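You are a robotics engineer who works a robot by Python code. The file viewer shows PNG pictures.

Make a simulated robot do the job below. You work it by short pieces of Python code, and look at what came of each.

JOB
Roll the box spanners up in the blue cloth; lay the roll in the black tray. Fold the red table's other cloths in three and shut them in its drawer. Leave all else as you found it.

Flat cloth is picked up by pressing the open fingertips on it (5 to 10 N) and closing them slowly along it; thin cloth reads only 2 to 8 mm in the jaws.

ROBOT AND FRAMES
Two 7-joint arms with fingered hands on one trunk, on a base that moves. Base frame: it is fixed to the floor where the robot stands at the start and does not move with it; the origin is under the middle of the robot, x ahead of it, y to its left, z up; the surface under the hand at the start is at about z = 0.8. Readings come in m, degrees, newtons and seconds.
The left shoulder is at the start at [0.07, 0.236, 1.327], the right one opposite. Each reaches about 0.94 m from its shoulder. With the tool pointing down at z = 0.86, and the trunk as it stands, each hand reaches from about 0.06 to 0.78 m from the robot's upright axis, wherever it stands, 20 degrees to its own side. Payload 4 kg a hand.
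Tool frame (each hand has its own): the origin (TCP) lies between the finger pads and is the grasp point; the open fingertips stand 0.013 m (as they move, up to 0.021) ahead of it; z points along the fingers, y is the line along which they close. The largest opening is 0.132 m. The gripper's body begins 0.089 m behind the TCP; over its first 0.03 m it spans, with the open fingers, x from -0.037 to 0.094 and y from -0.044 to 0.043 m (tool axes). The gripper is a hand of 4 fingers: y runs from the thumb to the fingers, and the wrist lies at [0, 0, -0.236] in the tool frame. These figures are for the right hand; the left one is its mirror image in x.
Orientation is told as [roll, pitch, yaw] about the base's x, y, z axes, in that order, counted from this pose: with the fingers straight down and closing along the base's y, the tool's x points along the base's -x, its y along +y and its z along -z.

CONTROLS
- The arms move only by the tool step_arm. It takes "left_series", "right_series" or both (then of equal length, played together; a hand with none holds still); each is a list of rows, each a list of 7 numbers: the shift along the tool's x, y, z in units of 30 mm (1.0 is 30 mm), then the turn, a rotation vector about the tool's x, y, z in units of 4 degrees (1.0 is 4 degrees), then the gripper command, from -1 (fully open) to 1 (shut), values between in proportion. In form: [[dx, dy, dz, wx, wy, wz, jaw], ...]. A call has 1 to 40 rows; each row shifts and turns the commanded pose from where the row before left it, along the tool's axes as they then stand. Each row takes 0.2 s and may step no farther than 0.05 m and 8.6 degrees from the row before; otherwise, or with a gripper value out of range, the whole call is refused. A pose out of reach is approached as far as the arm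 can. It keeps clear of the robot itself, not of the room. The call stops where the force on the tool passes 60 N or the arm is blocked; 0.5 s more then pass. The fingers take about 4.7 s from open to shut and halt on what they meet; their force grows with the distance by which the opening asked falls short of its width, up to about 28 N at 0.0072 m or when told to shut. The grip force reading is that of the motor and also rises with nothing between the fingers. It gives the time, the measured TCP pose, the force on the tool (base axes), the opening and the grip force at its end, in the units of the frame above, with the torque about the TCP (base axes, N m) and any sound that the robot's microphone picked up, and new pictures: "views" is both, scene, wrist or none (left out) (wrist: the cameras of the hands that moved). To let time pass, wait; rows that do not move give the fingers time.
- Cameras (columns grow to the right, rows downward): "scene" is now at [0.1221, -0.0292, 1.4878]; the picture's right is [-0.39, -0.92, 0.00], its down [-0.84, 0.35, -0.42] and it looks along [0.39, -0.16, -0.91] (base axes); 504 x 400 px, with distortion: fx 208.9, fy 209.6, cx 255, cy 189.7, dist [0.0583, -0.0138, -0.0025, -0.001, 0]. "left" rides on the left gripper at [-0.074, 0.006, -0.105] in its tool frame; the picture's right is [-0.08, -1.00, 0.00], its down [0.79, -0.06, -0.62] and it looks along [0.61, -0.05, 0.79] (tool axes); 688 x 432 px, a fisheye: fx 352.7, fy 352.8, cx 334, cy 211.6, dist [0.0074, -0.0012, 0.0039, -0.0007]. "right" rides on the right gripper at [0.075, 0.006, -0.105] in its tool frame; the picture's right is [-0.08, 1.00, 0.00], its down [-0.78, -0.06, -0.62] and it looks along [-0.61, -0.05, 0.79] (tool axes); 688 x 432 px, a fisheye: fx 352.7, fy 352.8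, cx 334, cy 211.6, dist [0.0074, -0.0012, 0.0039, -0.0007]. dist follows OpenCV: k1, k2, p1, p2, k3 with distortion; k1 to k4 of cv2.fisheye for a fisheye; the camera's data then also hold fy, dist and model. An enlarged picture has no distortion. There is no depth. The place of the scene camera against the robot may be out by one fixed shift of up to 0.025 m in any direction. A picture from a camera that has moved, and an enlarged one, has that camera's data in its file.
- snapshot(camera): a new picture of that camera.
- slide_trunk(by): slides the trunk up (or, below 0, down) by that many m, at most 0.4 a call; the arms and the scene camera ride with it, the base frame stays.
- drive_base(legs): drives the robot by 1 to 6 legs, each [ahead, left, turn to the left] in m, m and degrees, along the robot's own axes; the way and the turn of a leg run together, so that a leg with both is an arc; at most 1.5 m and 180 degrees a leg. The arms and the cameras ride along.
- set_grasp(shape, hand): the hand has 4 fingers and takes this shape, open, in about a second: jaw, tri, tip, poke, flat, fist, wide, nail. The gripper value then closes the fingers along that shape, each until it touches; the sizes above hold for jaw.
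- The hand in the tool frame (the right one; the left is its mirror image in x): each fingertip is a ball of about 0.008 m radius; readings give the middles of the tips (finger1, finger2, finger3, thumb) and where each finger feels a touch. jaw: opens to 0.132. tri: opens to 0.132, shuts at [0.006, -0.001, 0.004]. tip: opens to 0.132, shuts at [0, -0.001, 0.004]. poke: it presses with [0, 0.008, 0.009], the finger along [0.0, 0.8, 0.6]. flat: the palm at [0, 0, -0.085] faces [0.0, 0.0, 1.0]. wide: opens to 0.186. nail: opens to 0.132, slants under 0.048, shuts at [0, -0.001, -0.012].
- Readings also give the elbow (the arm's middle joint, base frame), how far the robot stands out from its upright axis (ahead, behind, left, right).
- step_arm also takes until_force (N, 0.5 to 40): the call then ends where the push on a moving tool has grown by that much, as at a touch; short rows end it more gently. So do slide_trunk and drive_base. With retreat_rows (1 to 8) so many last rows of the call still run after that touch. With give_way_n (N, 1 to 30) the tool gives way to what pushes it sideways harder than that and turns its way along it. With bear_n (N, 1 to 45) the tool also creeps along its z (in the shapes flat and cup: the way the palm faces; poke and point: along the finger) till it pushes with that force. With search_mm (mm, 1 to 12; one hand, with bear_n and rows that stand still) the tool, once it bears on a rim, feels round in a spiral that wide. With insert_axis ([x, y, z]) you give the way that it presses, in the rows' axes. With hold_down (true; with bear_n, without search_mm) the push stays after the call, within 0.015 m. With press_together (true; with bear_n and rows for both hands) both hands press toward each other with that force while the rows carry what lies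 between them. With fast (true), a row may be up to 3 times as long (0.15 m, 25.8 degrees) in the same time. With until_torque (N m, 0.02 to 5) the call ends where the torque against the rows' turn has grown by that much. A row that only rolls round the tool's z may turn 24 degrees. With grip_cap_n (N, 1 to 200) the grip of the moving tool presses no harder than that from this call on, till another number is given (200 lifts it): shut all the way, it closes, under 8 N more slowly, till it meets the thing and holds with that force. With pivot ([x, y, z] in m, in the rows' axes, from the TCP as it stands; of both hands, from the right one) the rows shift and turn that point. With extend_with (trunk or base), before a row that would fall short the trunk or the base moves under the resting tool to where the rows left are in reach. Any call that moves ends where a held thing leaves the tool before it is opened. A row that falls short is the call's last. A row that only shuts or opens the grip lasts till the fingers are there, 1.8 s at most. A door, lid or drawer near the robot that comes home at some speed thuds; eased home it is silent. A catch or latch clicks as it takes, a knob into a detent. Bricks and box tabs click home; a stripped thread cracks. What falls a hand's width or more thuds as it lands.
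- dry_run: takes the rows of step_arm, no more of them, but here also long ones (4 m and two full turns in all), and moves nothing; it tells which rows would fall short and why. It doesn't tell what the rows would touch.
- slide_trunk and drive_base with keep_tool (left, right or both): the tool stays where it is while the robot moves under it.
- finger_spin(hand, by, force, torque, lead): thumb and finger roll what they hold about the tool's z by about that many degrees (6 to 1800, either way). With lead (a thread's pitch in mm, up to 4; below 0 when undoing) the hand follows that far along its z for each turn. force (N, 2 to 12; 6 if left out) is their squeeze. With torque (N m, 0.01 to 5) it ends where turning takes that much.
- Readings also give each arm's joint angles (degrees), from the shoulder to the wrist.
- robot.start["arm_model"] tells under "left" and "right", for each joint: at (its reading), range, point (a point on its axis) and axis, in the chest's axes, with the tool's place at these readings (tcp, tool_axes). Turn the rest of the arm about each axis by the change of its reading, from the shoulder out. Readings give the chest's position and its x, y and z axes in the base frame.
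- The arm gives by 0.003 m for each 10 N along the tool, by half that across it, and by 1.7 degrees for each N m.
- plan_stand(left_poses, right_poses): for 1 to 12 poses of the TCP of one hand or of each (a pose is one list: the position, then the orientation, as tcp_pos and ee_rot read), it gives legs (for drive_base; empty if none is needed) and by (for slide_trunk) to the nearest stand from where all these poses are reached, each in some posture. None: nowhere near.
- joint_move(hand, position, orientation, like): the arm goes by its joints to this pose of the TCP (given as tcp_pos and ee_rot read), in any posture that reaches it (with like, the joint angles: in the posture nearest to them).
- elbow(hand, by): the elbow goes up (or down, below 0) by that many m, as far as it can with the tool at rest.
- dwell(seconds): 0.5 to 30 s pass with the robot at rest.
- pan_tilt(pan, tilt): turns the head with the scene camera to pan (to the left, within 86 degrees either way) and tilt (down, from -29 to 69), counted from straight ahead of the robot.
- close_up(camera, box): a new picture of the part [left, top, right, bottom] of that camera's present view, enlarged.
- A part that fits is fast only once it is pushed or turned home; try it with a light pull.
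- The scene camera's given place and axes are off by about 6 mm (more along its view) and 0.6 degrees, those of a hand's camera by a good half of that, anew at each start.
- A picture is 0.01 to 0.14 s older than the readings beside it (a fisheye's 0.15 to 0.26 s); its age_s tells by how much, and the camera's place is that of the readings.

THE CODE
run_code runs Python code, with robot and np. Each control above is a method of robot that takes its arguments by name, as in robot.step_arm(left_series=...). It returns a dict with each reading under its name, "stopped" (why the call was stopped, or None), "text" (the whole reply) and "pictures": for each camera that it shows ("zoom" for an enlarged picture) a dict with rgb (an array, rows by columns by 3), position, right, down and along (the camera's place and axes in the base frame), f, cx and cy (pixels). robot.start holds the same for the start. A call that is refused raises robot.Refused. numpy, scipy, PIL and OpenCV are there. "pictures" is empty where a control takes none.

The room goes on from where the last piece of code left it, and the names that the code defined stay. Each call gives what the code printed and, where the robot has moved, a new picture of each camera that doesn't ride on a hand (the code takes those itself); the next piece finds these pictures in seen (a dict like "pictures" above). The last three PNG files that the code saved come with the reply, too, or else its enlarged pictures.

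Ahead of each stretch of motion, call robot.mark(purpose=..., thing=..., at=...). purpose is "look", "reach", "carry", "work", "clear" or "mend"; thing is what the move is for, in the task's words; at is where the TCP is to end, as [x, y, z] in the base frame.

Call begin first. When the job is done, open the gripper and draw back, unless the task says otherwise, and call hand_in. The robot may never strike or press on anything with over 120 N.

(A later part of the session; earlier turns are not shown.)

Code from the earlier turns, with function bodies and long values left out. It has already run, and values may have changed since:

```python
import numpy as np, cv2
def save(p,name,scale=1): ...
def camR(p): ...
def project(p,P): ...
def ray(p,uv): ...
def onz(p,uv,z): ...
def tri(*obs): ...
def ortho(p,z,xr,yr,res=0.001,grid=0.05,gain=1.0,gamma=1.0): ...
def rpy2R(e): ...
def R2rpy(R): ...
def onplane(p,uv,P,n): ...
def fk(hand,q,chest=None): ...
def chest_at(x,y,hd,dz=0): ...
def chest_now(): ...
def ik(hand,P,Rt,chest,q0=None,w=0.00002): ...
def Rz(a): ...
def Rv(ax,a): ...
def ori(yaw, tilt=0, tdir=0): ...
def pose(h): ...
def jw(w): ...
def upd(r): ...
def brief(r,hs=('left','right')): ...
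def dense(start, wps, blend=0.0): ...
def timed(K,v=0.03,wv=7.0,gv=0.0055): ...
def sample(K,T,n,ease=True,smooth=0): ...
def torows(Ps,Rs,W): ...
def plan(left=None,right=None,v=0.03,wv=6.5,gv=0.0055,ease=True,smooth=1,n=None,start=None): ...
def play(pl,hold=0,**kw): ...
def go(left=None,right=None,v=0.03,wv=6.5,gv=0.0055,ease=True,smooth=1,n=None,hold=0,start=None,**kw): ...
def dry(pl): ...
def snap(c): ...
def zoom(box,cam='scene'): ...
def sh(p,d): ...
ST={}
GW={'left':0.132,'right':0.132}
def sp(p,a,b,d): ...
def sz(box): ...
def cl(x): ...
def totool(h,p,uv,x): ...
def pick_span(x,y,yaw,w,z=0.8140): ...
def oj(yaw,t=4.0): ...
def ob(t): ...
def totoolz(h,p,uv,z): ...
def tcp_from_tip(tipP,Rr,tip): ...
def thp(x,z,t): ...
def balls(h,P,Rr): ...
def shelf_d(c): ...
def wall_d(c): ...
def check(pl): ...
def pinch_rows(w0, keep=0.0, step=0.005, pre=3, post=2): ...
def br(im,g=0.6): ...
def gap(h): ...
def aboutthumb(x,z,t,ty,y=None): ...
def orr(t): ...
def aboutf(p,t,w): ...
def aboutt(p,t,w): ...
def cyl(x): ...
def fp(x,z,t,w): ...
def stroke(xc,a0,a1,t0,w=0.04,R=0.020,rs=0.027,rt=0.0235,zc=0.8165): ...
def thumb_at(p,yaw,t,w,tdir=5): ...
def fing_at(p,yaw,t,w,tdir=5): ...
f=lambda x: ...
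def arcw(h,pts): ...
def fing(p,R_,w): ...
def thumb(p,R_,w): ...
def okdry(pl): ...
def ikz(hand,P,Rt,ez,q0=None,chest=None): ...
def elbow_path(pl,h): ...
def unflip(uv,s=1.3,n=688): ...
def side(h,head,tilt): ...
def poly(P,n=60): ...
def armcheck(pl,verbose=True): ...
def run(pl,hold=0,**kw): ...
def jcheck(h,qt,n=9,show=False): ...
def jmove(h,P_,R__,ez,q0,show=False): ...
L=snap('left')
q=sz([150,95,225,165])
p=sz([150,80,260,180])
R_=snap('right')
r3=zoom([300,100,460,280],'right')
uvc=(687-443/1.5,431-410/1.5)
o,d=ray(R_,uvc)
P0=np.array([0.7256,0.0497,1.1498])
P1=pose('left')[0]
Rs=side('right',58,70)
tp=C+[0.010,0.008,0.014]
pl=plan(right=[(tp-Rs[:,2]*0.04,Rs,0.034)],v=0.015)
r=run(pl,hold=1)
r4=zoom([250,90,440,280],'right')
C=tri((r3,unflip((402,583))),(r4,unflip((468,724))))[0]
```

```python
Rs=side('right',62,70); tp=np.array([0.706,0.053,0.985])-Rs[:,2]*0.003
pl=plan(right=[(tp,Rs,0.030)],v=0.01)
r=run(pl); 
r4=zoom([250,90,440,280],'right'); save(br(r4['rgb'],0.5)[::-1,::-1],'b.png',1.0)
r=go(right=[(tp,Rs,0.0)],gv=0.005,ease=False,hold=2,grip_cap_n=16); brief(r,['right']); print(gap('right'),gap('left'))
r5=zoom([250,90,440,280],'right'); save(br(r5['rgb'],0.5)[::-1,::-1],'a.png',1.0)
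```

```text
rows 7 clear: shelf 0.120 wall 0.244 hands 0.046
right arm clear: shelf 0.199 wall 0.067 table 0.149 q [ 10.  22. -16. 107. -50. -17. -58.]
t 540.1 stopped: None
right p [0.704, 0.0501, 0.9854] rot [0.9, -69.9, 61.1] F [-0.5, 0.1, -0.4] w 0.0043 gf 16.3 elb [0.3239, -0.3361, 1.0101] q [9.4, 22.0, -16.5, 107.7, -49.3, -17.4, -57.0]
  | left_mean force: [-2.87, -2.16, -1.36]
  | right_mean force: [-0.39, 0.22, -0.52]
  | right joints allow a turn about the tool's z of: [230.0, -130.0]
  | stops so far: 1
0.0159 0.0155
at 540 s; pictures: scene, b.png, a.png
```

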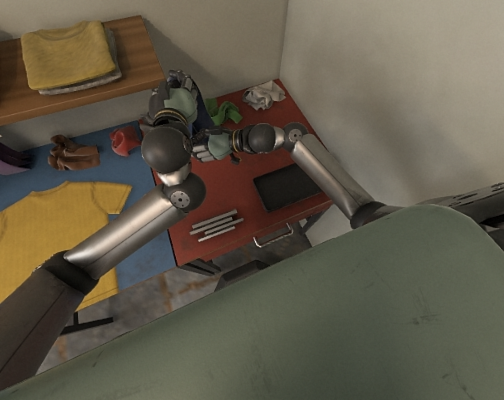

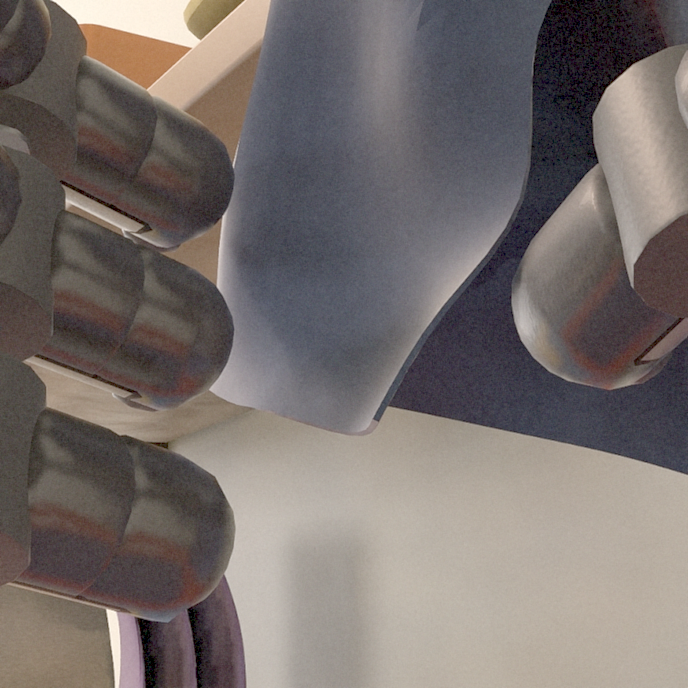

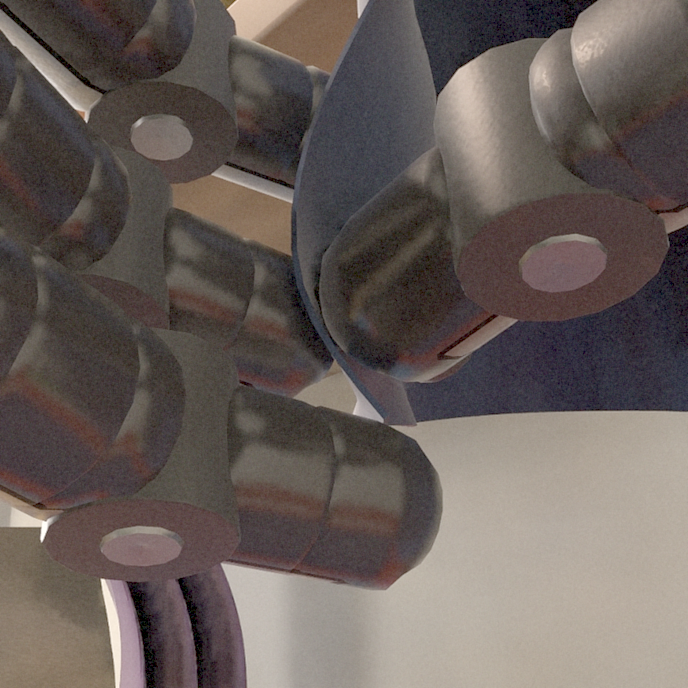

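```python
def hold(h,head,tilt,roll): return ori((head-180-roll) if h=='left' else head+roll,tilt,head)
robot.mark(purpose='mend',thing='blue cloth',at=[0.70,-0.045,1.14])
pl=plan(left=[([0.72,0.09,1.15],hold('left',-25,72,30),0),([0.70,0.14,1.145],hold('left',-35,65,70),0)],
        right=[([0.705,-0.01,1.04],hold('right',50,68,30),0),([0.705,-0.045,1.145],hold('right',35,65,70),0)],v=0.018)
r=run(pl,hold=2); brief(r); print(gap('left'),gap('right'))
p=sz([110,70,270,200]); save(br(p['rgb']),'c.png',1.8)
L=snap('left'); R_=snap('right'); save(np.hstack([br(L['rgb']),br(R_['rgb'])]),'a.png',1)
```

```text
rows 15 clear: shelf 0.070 wall 0.239 hands 0.046
left arm clear: shelf 0.195 wall 0.433 table 0.196 q [ 43.  56. -43. 131. -41. -30. -73.]
right arm clear: shelf 0.200 wall -0.007 table 0.151 q [ 25.  39. -18. 136. -62. -47. -71.]
Traceback (most recent call last):
  File "code172", line 5, in <module>
    r=run(pl,hold=2); brief(r); print(gap('left'),gap('right'))
  File "code148", line 23, in run
    c=check(pl); assert min(c)>0.002,'clearance'; assert armcheck(pl)>0.005,'arm clearance'; assert okdry(pl),'reach'
                                                         ^^^^^^^^^^^^^^^^^^
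AssertionError: arm clearance
at 540 s; pictures: none, as the robot has not moved
```

```python
for P_ in ([0.70,-0.04,1.145],[0.60,-0.05,1.145]):
  for hd,t,ro in [(35,65,70),(20,70,60),(20,85,60),(35,85,60),(50,85,50),(10,80,50),(35,100,50)]:
    best=None
    for ez in (0.99,1.01,1.03,1.05):
        q_,e,el=ikz('right',np.array(P_),hold('right',hd,t,ro),ez,[10,20,-16,125,-45,-40,-90])
        if e<0.001 and (best is None or wall_d(el)>wall_d(best[1])): best=(q_,el)
    print(P_,hd,t,ro,None if best is None else (best[0].tolist(),best[1].tolist(),round(wall_d(best[1]),3)))
```

```text
[0.7, -0.04, 1.145] 35 65 70 ([20.0, 18.0, -2.0, 136.0, -83.0, -52.0, -75.0], [0.382, -0.317, 1.027], np.float64(0.157))
[0.7, -0.04, 1.145] 20 70 60 ([4.0, 15.0, -28.0, 140.0, 19.0, -69.0, -149.0], [0.29, -0.292, 0.99], np.float64(0.191))
[0.7, -0.04, 1.145] 20 85 60 ([-16.0, -22.0, -3.0, 138.0, -20.0, -41.0, -161.0], [0.159, -0.096, 1.009], np.float64(0.399))
[0.7, -0.04, 1.145] 35 85 60 ([-6.0, 16.0, -3.0, 136.0, -31.0, -33.0, -118.0], [0.236, -0.314, 0.99], np.float64(0.174))
[0.7, -0.04, 1.145] 50 85 50 ([3.0, 12.0, 11.0, 128.0, -61.0, -18.0, -97.0], [0.284, -0.297, 0.99], np.float64(0.187))
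[0.7, -0.04, 1.145] 10 80 50 ([8.0, 14.0, -49.0, 137.0, 64.0, -47.0, -168.0], [0.304, -0.277, 0.99], np.float64(0.205))
[0.7, -0.04, 1.145] 35 100 50 ([-12.0, 14.0, -7.0, 129.0, -17.0, -10.0, -121.0], [0.199, -0.309, 0.99], np.float64(0.183))
[0.6, -0.05, 1.145] 35 65 70 None
[0.6, -0.05, 1.145] 20 70 60 None
[0.6, -0.05, 1.145] 20 85 60 None
[0.6, -0.05, 1.145] 35 85 60 None
[0.6, -0.05, 1.145] 50 85 50 None
[0.6, -0.05, 1.145] 10 80 50 None
[0.6, -0.05, 1.145] 35 100 50 ([-31.0, -4.0, 7.0, 142.0, -37.0, -6.0, -128.0], [0.075, -0.214, 1.014], np.float64(0.289))
at 540 s; pictures: none, as the robot has not moved
```

```python
pl=plan(left=[([0.72,0.09,1.15],hold('left',-25,80,30),0),([0.685,0.142,1.15],hold('left',-30,85,60),0)],
        right=[([0.705,0.0,1.04],hold('right',50,78,25),0),([0.70,-0.042,1.15],hold('right',38,87,60),0)],v=0.018)
r=run(pl,hold=2); brief(r); print(gap('left'),gap('right'))
p=sz([110,70,270,200]); save(br(p['rgb']),'c.png',1.8)
L=snap('left'); R_=snap('right'); save(np.hstack([br(L['rgb']),br(R_['rgb'])]),'a.png',1)
```

```text
rows 13 clear: shelf 0.070 wall 0.233 hands 0.046
left arm clear: shelf 0.197 wall 0.445 table 0.197 q [ 35.  63. -64. 134.  16. -27. -96.]
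right arm clear: shelf 0.200 wall 0.049 table 0.150 q [  -4.   28.   -8.  135.  -23.  -27. -112.]
t 544.8 stopped: None
left p [0.6815, 0.134, 1.1527] rot [-85.0, 30.7, 61.5] F [-3.1, -20.9, 1.7] w 0.0 gf 16.1 elb [0.274, 0.55, 1.177] q [32.4, 62.0, -62.2, 134.9, 15.2, -26.7, -96.4]
right p [0.6991, -0.0345, 1.1482] rot [-86.3, -29.4, 126.5] F [1.1, 18.1, -4.9] w 0.0 gf 15.9 elb [0.2538, -0.3782, 1.016] q [-3.8, 27.9, -10.0, 134.8, -21.7, -27.2, -113.1]
  | left_mean force: [-3.14, -21.06, 1.82]
  | right_mean force: [1.31, 18.14, -4.73]
  | left joints allow a turn about the tool's z of: [70.0, -270.0]
  | right joints allow a turn about the tool's z of: [290.0, -60.0]
  | stops so far: 1
0.0162 0.013
at 546 s; pictures: scene, c.png, a.png
```

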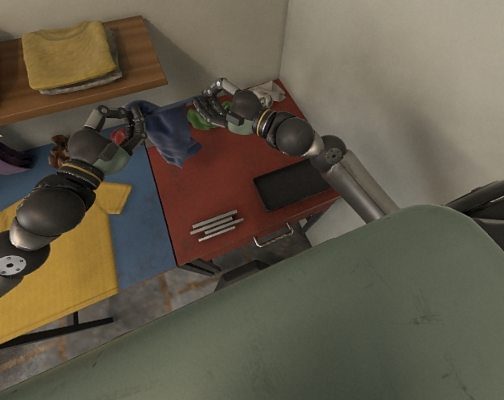

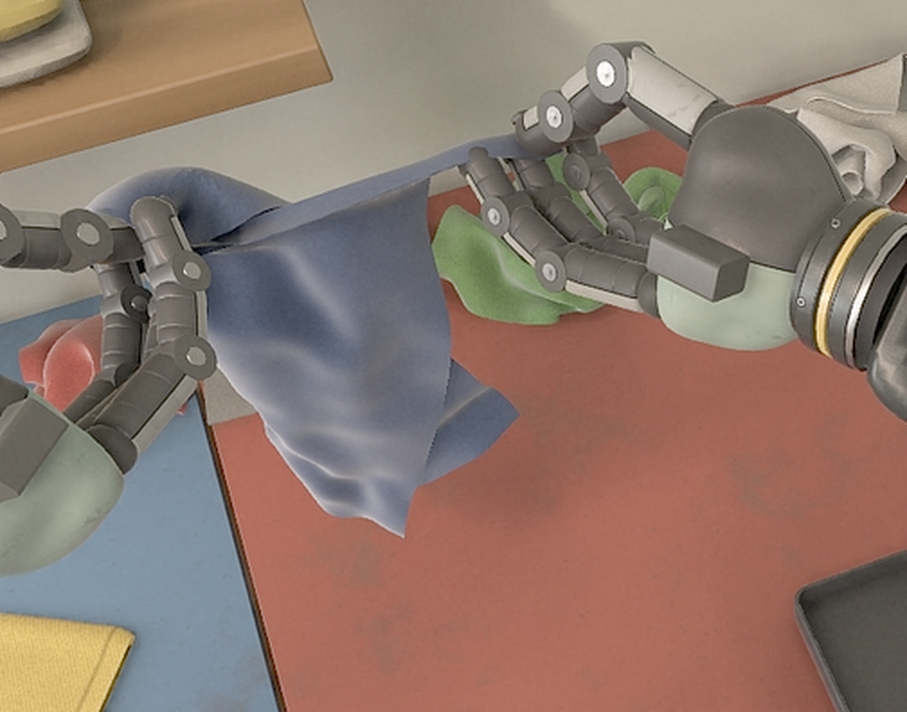

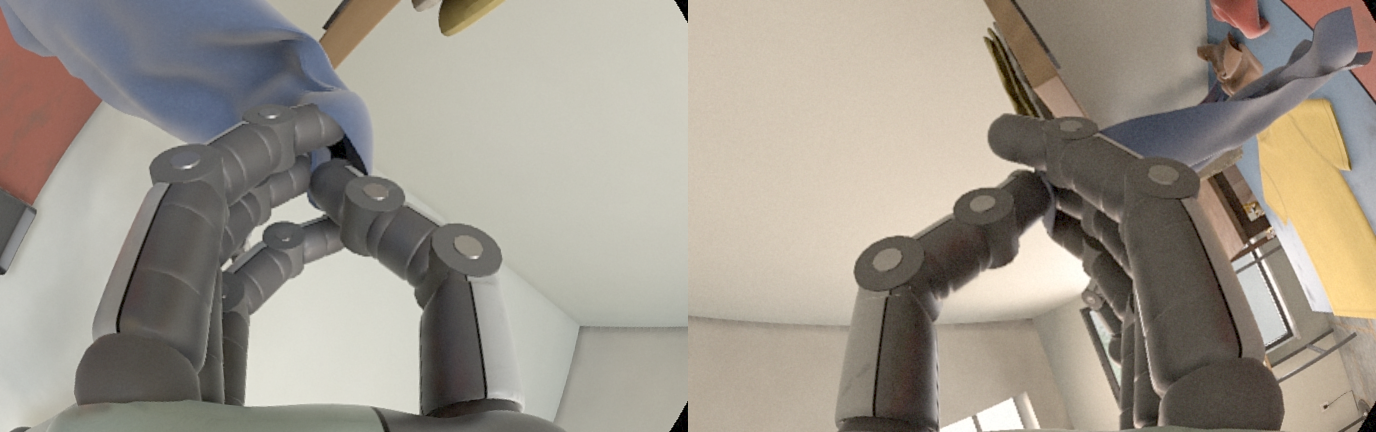

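```python
robot.mark(purpose='mend',thing='blue cloth',at=[0.70,-0.02,1.15])
st={'left':(np.array([0.685,0.142,1.15]),hold('left',-30,85,60),0),'right':(np.array([0.70,-0.042,1.15]),hold('right',38,87,60),0)}
r=go(left=[([0.685,0.124,1.15],hold('left',-30,85,60),0)],right=[([0.70,-0.024,1.15],hold('right',38,87,60),0)],start=st,v=0.008,hold=1); brief(r); print(gap('left'),gap('right'))
q=sz([120,88,180,140]); save(br(q['rgb'],0.5),'b.png',1.8)
q2=sz([150,85,225,175]); save(br(q2['rgb'],0.5),'c.png',1.8)
l=zoom([220,20,420,220],'left'); save(br(l['rgb'],0.6),'a.png',1.2)
```

```text
t 546.8 stopped: None
left p [0.6831, 0.123, 1.151] rot [-84.5, 30.1, 62.5] F [-2.6, -7.0, -0.1] w 0.0 gf 16.1 elb [0.282, 0.541, 1.1638] q [32.4, 59.1, -62.5, 134.9, 15.7, -29.8, -99.1]
right p [0.6998, -0.0219, 1.1498] rot [-86.6, -29.5, 126.4] F [0.5, 4.2, -2.7] w 0.0 gf 16.1 elb [0.2581, -0.366, 1.0101] q [-2.9, 25.9, -12.1, 134.5, -20.3, -28.9, -115.4]
  | left joints allow a turn about the tool's z of: [70.0, -280.0]
  | right joints allow a turn about the tool's z of: [290.0, -60.0]
  | stops so far: 1
0.0162 0.0124
at 548 s; pictures: scene, b.png, c.png, a.png
```

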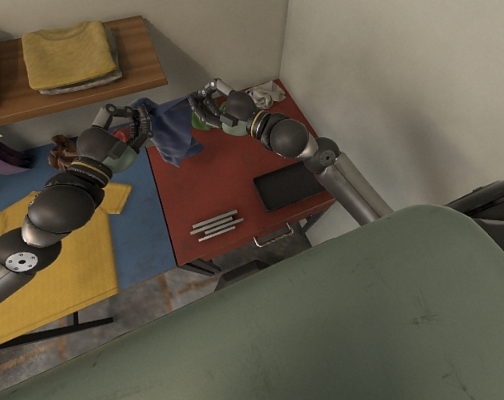

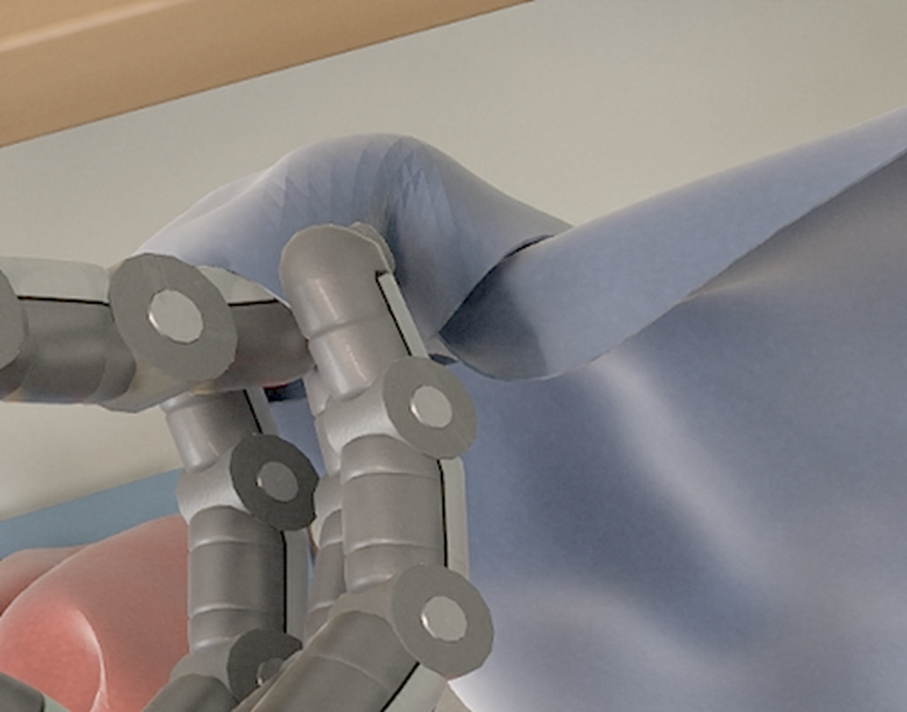

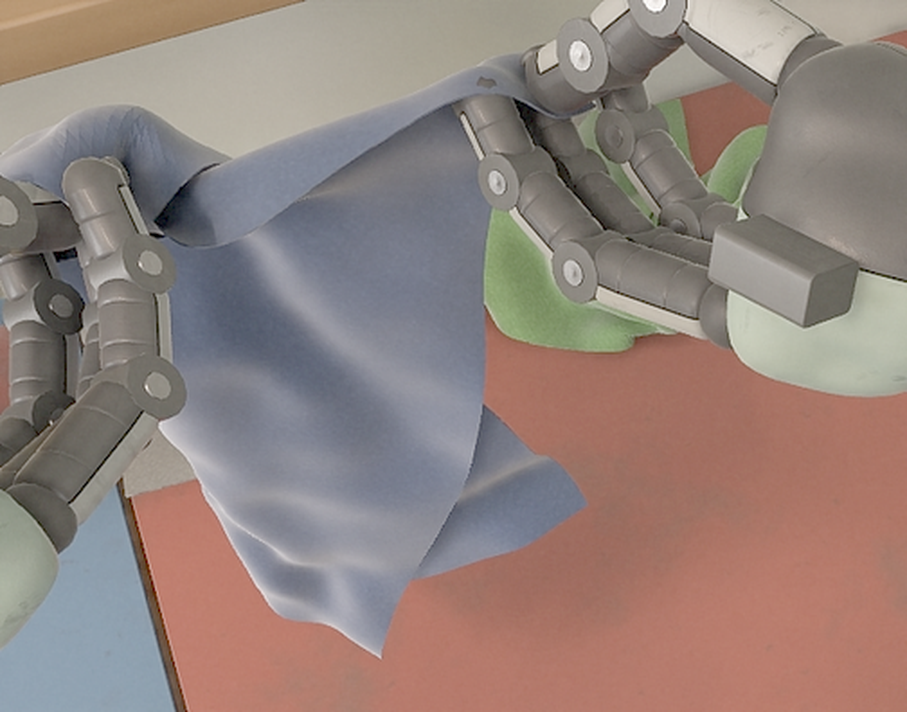

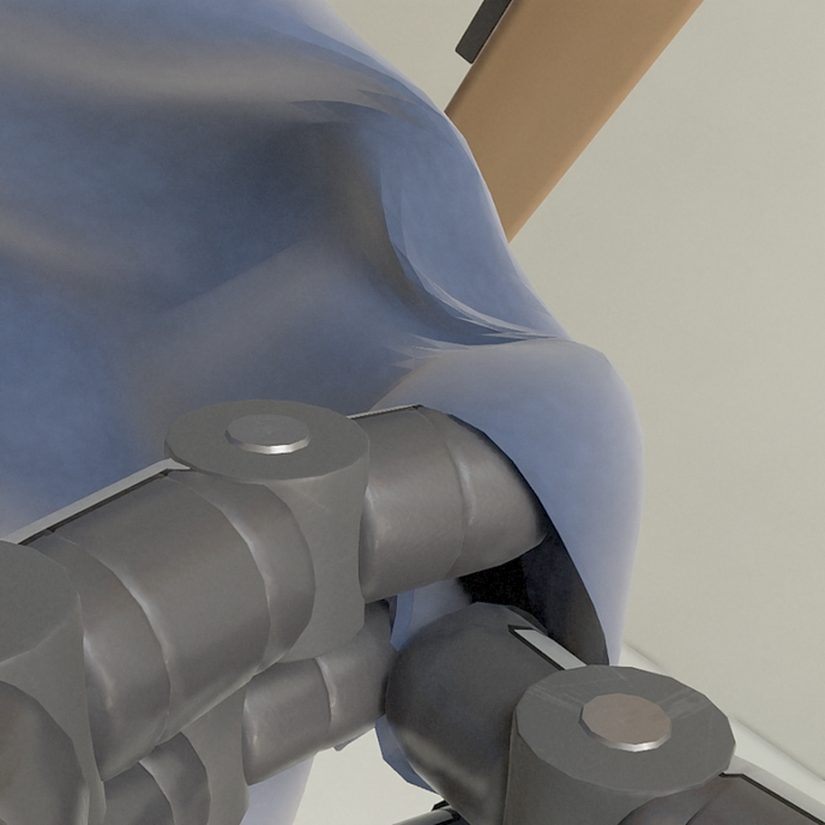

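```python
import inspect
from PIL import Image
S=snap('scene'); L=snap('left'); Rr=snap('right')
Image.fromarray(br(S['rgb'])).resize((1008,800),Image.LANCZOS).save('s.png')
Image.fromarray(br(L['rgb'])).resize((1032,648),Image.LANCZOS).save('l.png')
Image.fromarray(br(Rr['rgb'])).resize((1032,648),Image.LANCZOS).save('r.png')
for h in ('left','right'):
    print(h,ST[h+'_tcp_pos'],ST[h+'_ee_rot'],ST[h+'_force'],gap(h),ST[h+'_joint angles'],ST[h+'_elbow'])
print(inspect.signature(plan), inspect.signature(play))
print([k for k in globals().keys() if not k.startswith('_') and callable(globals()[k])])
```

```text
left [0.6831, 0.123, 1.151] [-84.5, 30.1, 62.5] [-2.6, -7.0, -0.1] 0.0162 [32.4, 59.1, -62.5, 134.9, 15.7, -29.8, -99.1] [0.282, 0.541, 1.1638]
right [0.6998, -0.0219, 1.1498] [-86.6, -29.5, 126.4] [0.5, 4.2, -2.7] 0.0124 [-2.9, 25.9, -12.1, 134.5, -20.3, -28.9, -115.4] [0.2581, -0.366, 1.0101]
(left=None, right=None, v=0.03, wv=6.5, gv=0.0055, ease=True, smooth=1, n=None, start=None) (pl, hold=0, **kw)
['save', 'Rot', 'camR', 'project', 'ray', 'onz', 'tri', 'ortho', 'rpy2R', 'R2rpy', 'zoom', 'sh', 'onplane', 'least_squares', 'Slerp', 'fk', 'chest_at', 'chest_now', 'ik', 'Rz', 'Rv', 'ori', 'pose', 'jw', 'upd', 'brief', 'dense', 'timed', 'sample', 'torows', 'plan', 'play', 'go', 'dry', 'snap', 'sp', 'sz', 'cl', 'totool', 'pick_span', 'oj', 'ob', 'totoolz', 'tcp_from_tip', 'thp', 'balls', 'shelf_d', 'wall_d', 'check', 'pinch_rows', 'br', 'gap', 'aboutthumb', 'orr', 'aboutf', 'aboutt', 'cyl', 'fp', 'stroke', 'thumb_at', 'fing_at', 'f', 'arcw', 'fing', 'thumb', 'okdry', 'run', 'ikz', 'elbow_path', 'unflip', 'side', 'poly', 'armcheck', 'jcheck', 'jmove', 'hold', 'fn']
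at 548 s; pictures: s.png, l.png, r.png
```

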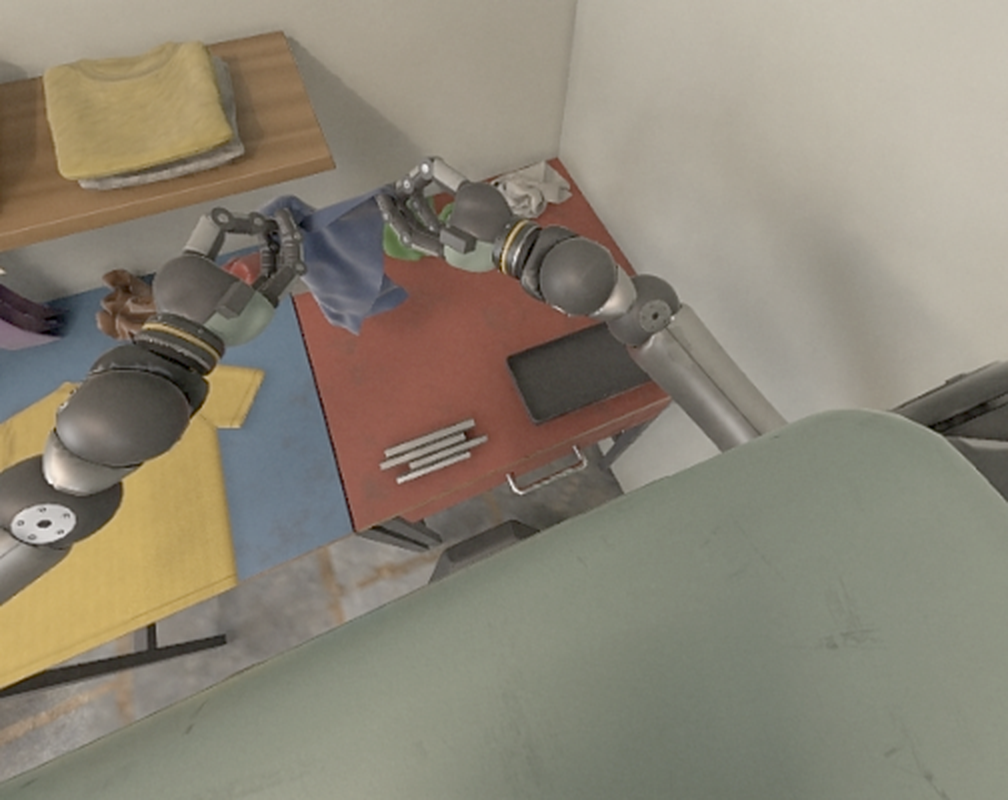

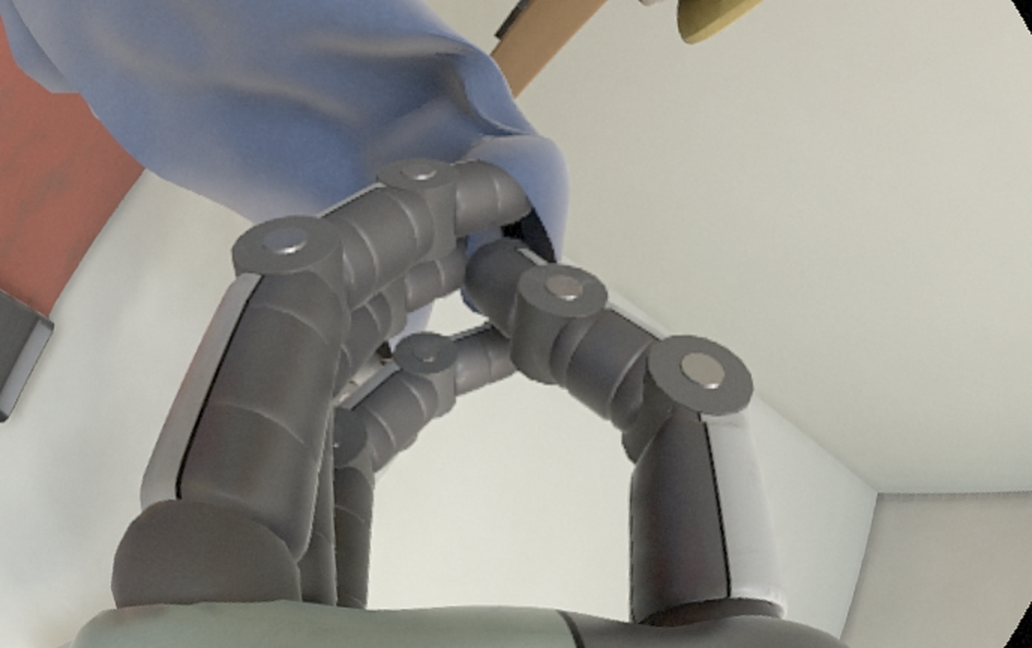

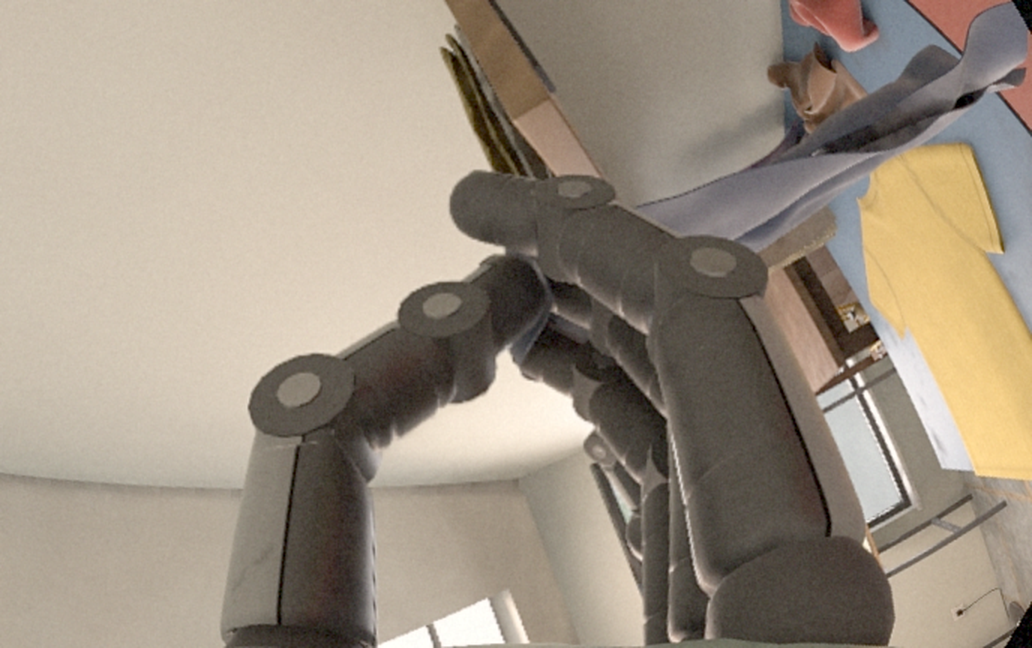

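```python
Z=zoom([110,75,220,175]); Image.fromarray(br(Z['rgb'])).save('z.png'); print(Z['rgb'].shape)
Z2=zoom([100,0,460,260],'left'); Image.fromarray(br(Z2['rgb'])).save('z2.png')
print(ST['left_fingertips'],ST['right_fingertips'])
```

```text
(396, 504, 3)
[[-0.0223, 0.0012, 0.003], [0.0, 0.0145, 0.007], [0.0231, -0.0016, 0.0006], [0.0004, -0.0006, 0.0011]] [[0.0229, -0.0029, 0.0021], [0.0001, 0.0117, 0.0067], [-0.0237, 0.0065, 0.0062], [0.0, 0.0009, 0.0006]]
at 548 s; pictures: z.png, z2.png
```

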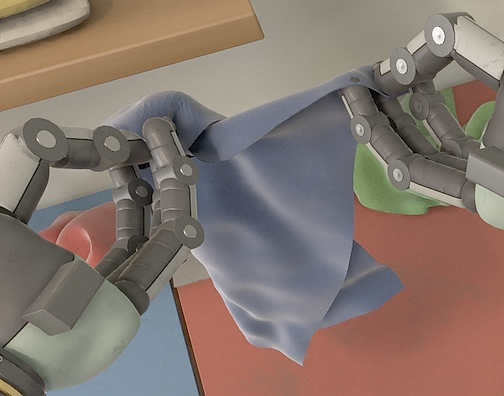

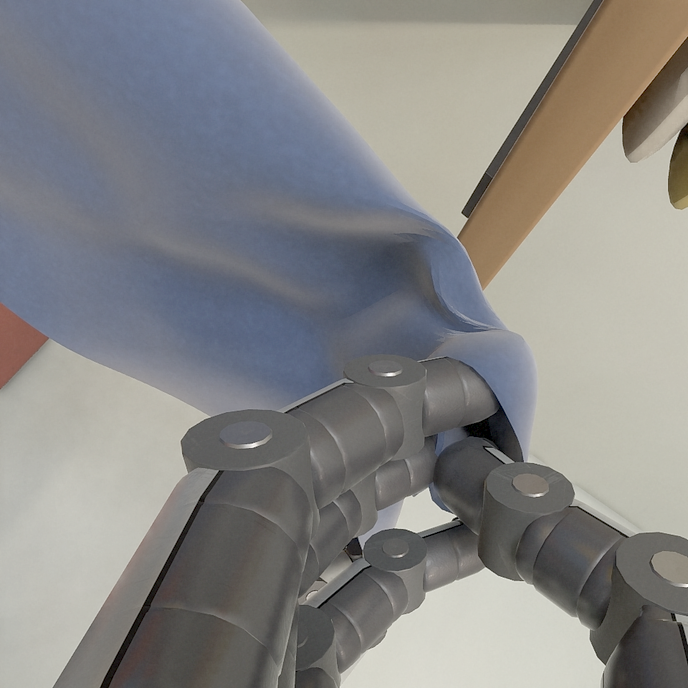

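```python
robot.mark(purpose='mend',thing='blue cloth',at=[0.62,0.14,1.12])
PL,RL=pose('left')[:2]
print(pose('left'),GW)
pl=plan(left=[(np.array([0.686,0.104,1.148]),hold('left',-30,85,60),0.0),(np.array([0.686,0.102,1.146]),hold('left',-30,85,60),0.05)],v=0.012)
r=run(pl,hold=1,views='none'); brief(r)
Z=zoom([110,75,220,175]); Image.fromarray(br(Z['rgb'])).save('z.png')
L=snap('left');Image.fromarray(br(L['rgb'])).resize((1032,648),Image.LANCZOS).save('l.png')
```

```text
(array([0.6831, 0.123 , 1.151 ]), array([[-0.3995, -0.3155,  0.8607],
       [-0.7674, -0.3985, -0.5023],
       [ 0.5015, -0.8612, -0.0829]])) {'left': 0.0, 'right': 0.0}
rows 13 clear: shelf 0.111 wall 0.366 hands 0.100
left arm clear: shelf 0.218 wall 0.472 table 0.279 q [  33.   54.  -64.  133.   16.  -32. -102.]
t 553.7 stopped: None
left p [0.687, 0.1018, 1.1449] rot [-84.3, 29.9, 63.1] F [-2.1, -2.7, -1.2] w 0.05 gf 0.0 elb [0.295, 0.5229, 1.1431] q [32.1, 54.3, -63.5, 133.8, 17.1, -32.6, -103.1]
right p [0.7001, -0.0234, 1.1502] rot [-86.7, -29.8, 126.5] F [0.3, 0.1, -1.8] w 0.0 gf 16.4 elb [0.257, -0.3669, 1.011] q [-3.0, 26.1, -11.9, 134.5, -20.5, -28.6, -114.9]
  | left joints allow a turn about the tool's z of: [70.0, -280.0]
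  | stops so far: 1
at 554 s; pictures: scene, z.png, l.png
```

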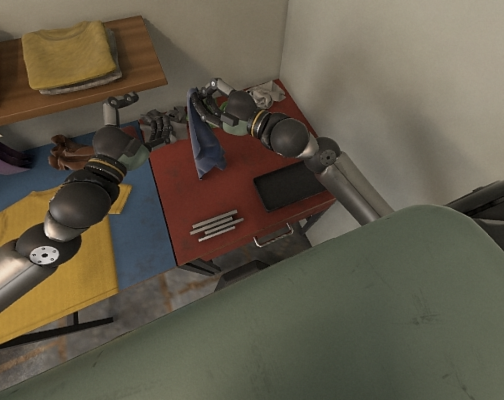

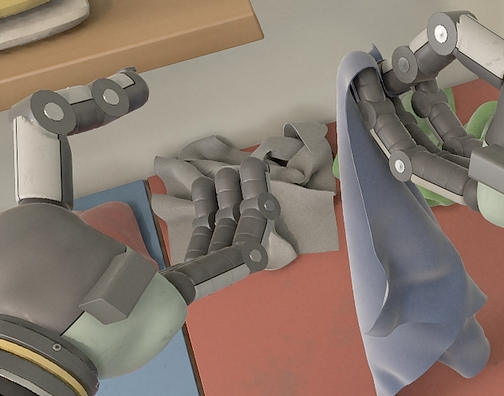

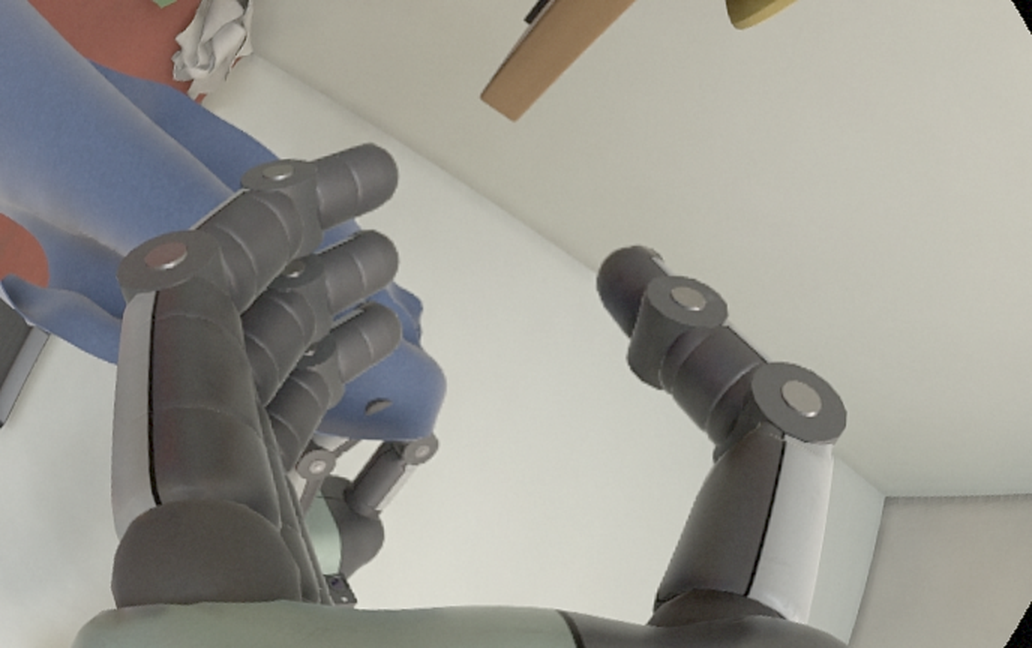

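```python
Z=zoom([160,80,270,190]); Image.fromarray(br(Z['rgb'])).resize((1008,1008*Z['rgb'].shape[0]//Z['rgb'].shape[1]),Image.LANCZOS).save('z.png')
pl=plan(left=[(np.array([0.64,0.13,1.06]),hold('left',-30,78,30),0.04),(np.array([0.61,0.12,0.94]),side('left',-32,70),0.03)])
print(check(pl),armcheck(pl),okdry(pl)); print(elbow_path(pl,'left'))
```

```text
rows 12 clear: shelf 0.110 wall 0.365 hands 0.102
left arm clear: shelf 0.217 wall 0.472 table 0.159 q [ 14.  55. -68. 124.  20. -22. -53.]
(np.float64(0.10999023050650164), np.float64(0.364897593258969), np.float64(0.1015973505685634)) 0.1586121628959935 True
[[0.2964 0.523  1.1427]
 [0.2731 0.5309 1.1423]
 [0.2471 0.54   1.1463]
 [0.2347 0.5302 1.128 ]
 [0.2274 0.5212 1.1143]]
at 555 s; pictures: scene, z.png
```

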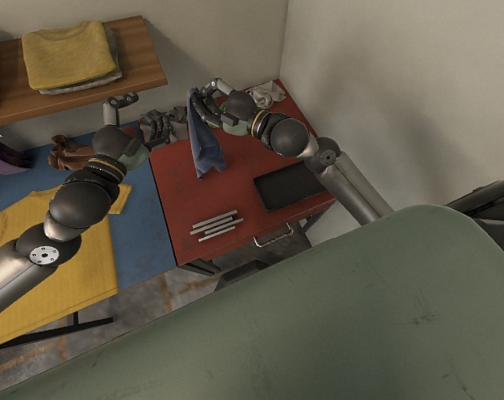

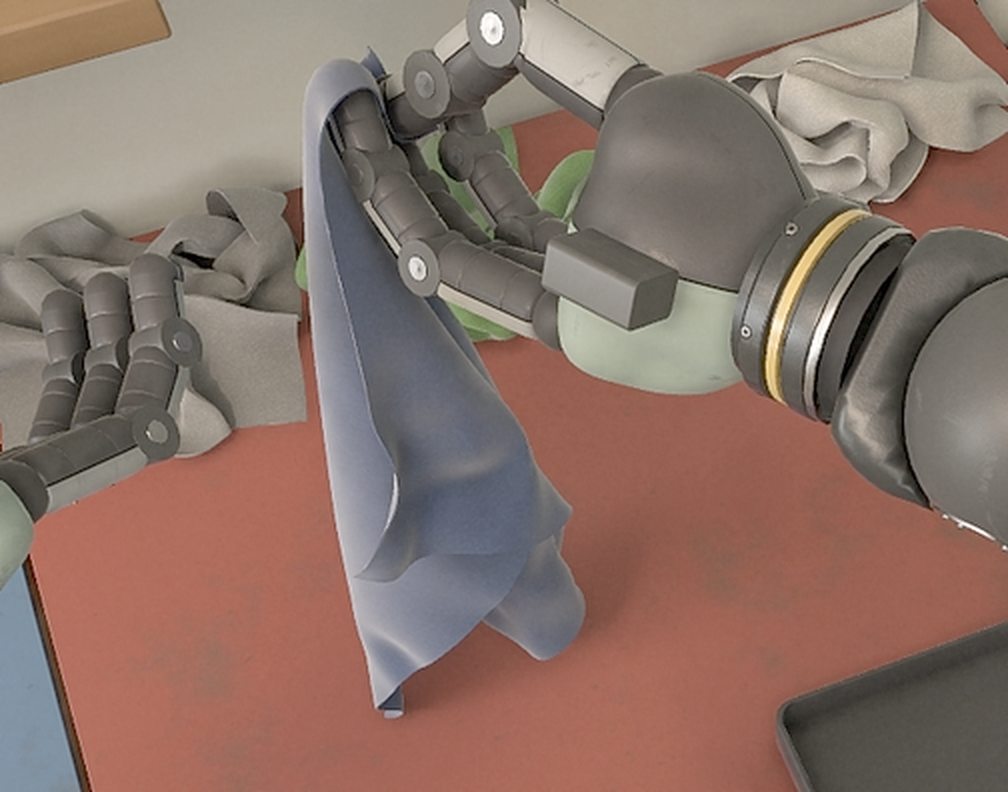

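```python
robot.mark(purpose='reach',thing='blue cloth',at=[0.58,0.09,0.95])
pl=plan(left=[(np.array([0.63,0.12,1.06]),hold('left',-30,78,30),0.04),(np.array([0.58,0.09,0.95]),side('left',-32,70),0.03)])
r=run(pl,hold=1,views='none'); brief(r)
Z=zoom([160,80,270,190]); Image.fromarray(br(Z['rgb'])).resize((1008,1008*Z['rgb'].shape[0]//Z['rgb'].shape[1]),Image.LANCZOS).save('z.png')
L1=snap('left');Image.fromarray(br(L1['rgb'])[::-1,::-1]).resize((1376,864),Image.LANCZOS).save('l.png')
```

```text
rows 12 clear: shelf 0.110 wall 0.365 hands 0.102
left arm clear: shelf 0.217 wall 0.472 table 0.162 q [ 11.  52. -70. 128.  26. -26. -61.]
t 558.1 stopped: None
left p [0.5794, 0.0904, 0.9494] rot [-0.6, 69.8, 147.8] F [-1.9, -2.1, -1.5] w 0.0295 gf 0.0 elb [0.2201, 0.509, 1.0992] q [11.4, 52.7, -72.0, 128.9, 27.5, -26.5, -61.5]
right p [0.7, -0.0234, 1.1504] rot [-86.7, -29.8, 126.5] F [0.3, 0.3, -1.7] w 0.0 gf 15.6 elb [0.2579, -0.3671, 1.0109] q [-2.9, 26.1, -11.9, 134.4, -20.6, -28.6, -114.8]
  | left joints allow a turn about the tool's z of: [110.0, -240.0]
  | stops so far: 1
at 558 s; pictures: scene, z.png, l.png
```

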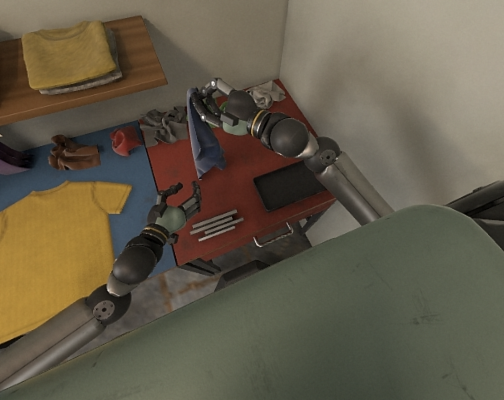

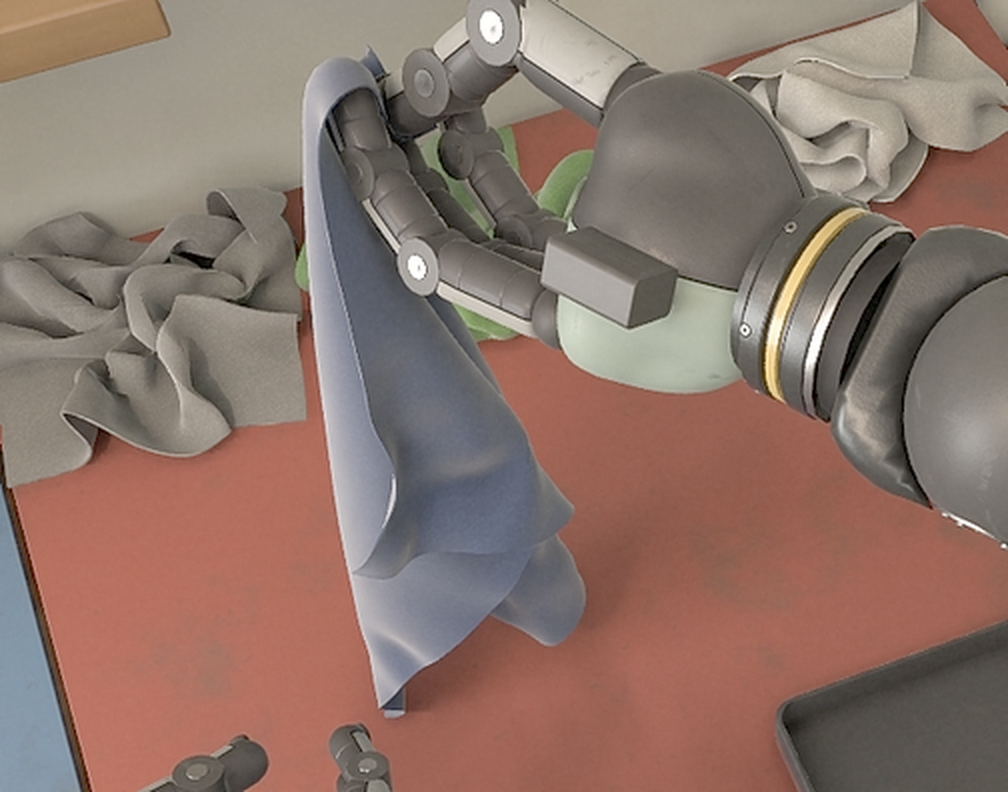

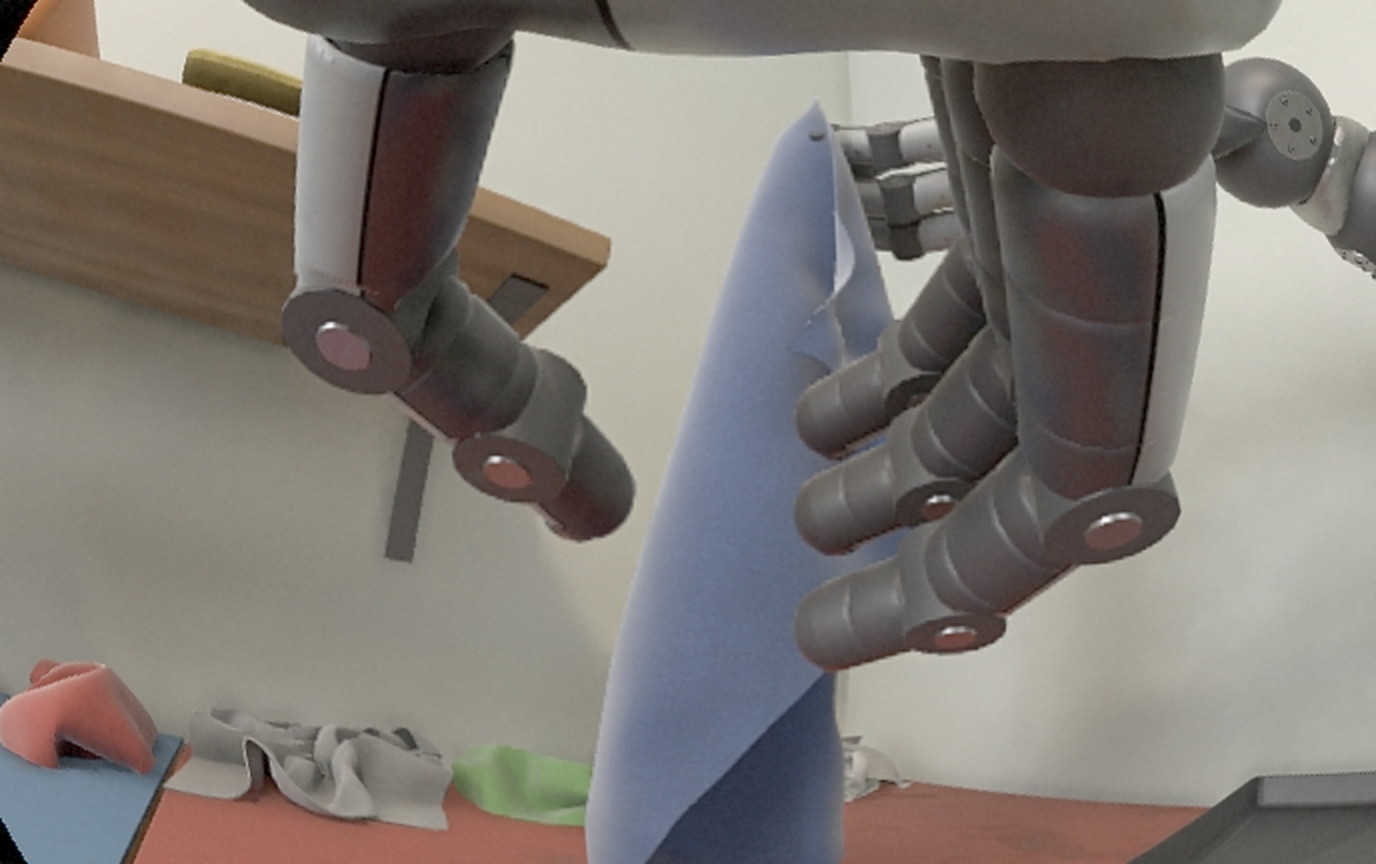

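```python
Z1=zoom([200,190,350,390],'left'); print(Z1['rgb'].shape); Image.fromarray(br(Z1['rgb'])[::-1,::-1]).resize((int(Z1['rgb'].shape[1]*1.3),int(Z1['rgb'].shape[0]*1.3)),Image.LANCZOS).save('l.png')
Zs=sz([185,130,235,180]); print(Zs['rgb'].shape); Image.fromarray(br(Zs['rgb'])).resize((Zs['rgb'].shape[1]*2,Zs['rgb'].shape[0]*2),Image.LANCZOS).save('z.png')
```

```text
(688, 688, 3)
(396, 504, 3)
at 558 s; pictures: l.png, z.png
```

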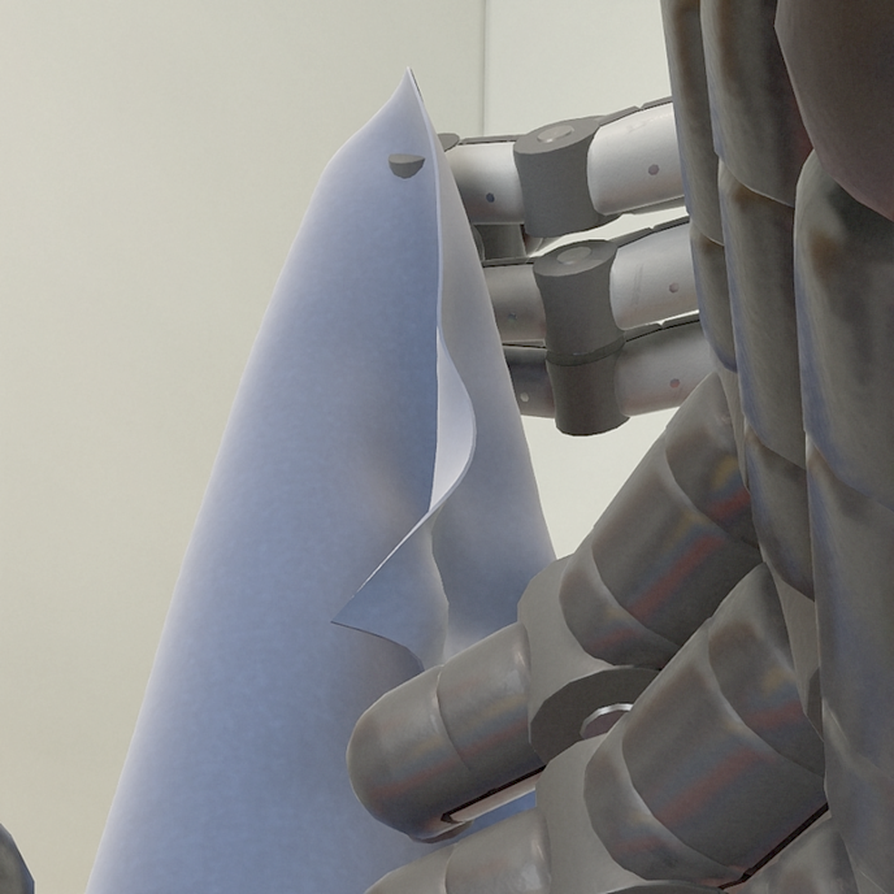

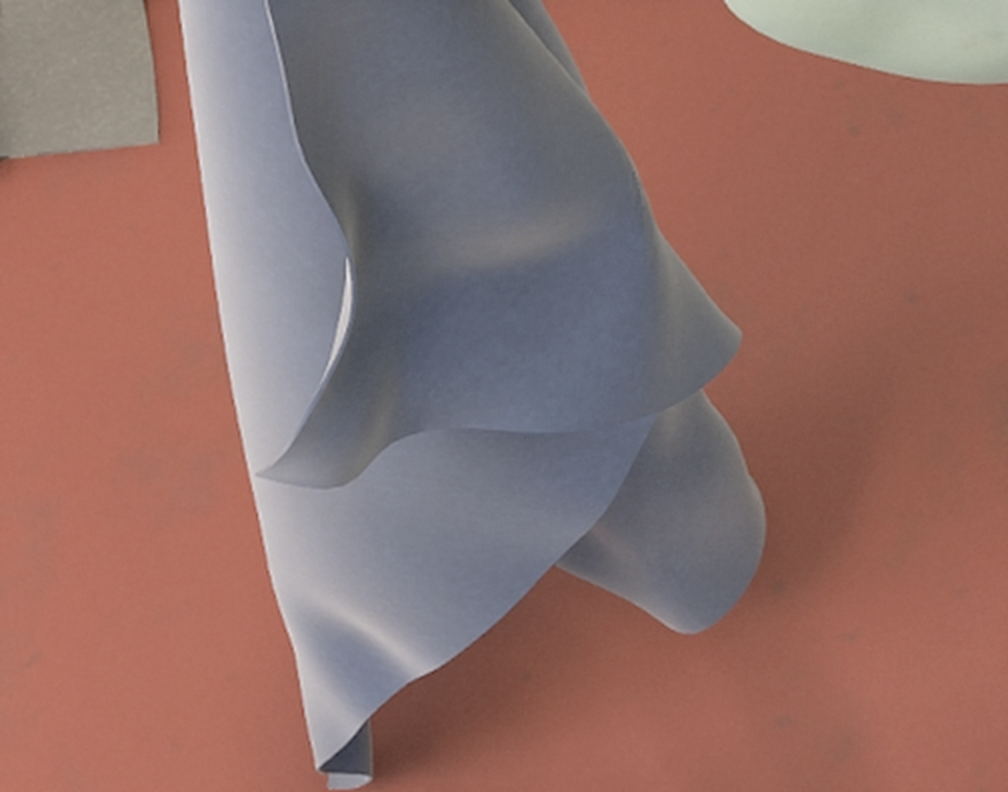

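```python
C=tri((Z1,unflip((332,622))),(Zs,(256/2,473/2))); print(C)
E=tri((Z1,unflip((472,445))),(Zs,(353/2,295/2))); print(E)
E2=tri((Z1,unflip((410,655))),(Zs,(340/2,487/2))); print(E2)
E3=tri((Z1,unflip((438,330))),(Zs,(300/2,155/2))); print(E3)
print(Z1['position'],Zs['position'])
```

```text
(array([0.6242, 0.0441, 1.0067]), [0.0027523513469964525, 0.0027523513469964165])
(array([0.6237, 0.0178, 1.0466]), [0.0029406437878101445, 0.0029406437878102304])
(array([0.62 , 0.032, 1.003]), [0.002116452739178647, 0.002116452739178791])
(array([0.6313, 0.0186, 1.0733]), [0.00257705459528433, 0.0025770545952842894])
[0.4709 0.1498 0.9159] [ 0.2775 -0.0139  1.4875]
at 558 s; pictures: none, as the robot has not moved
```

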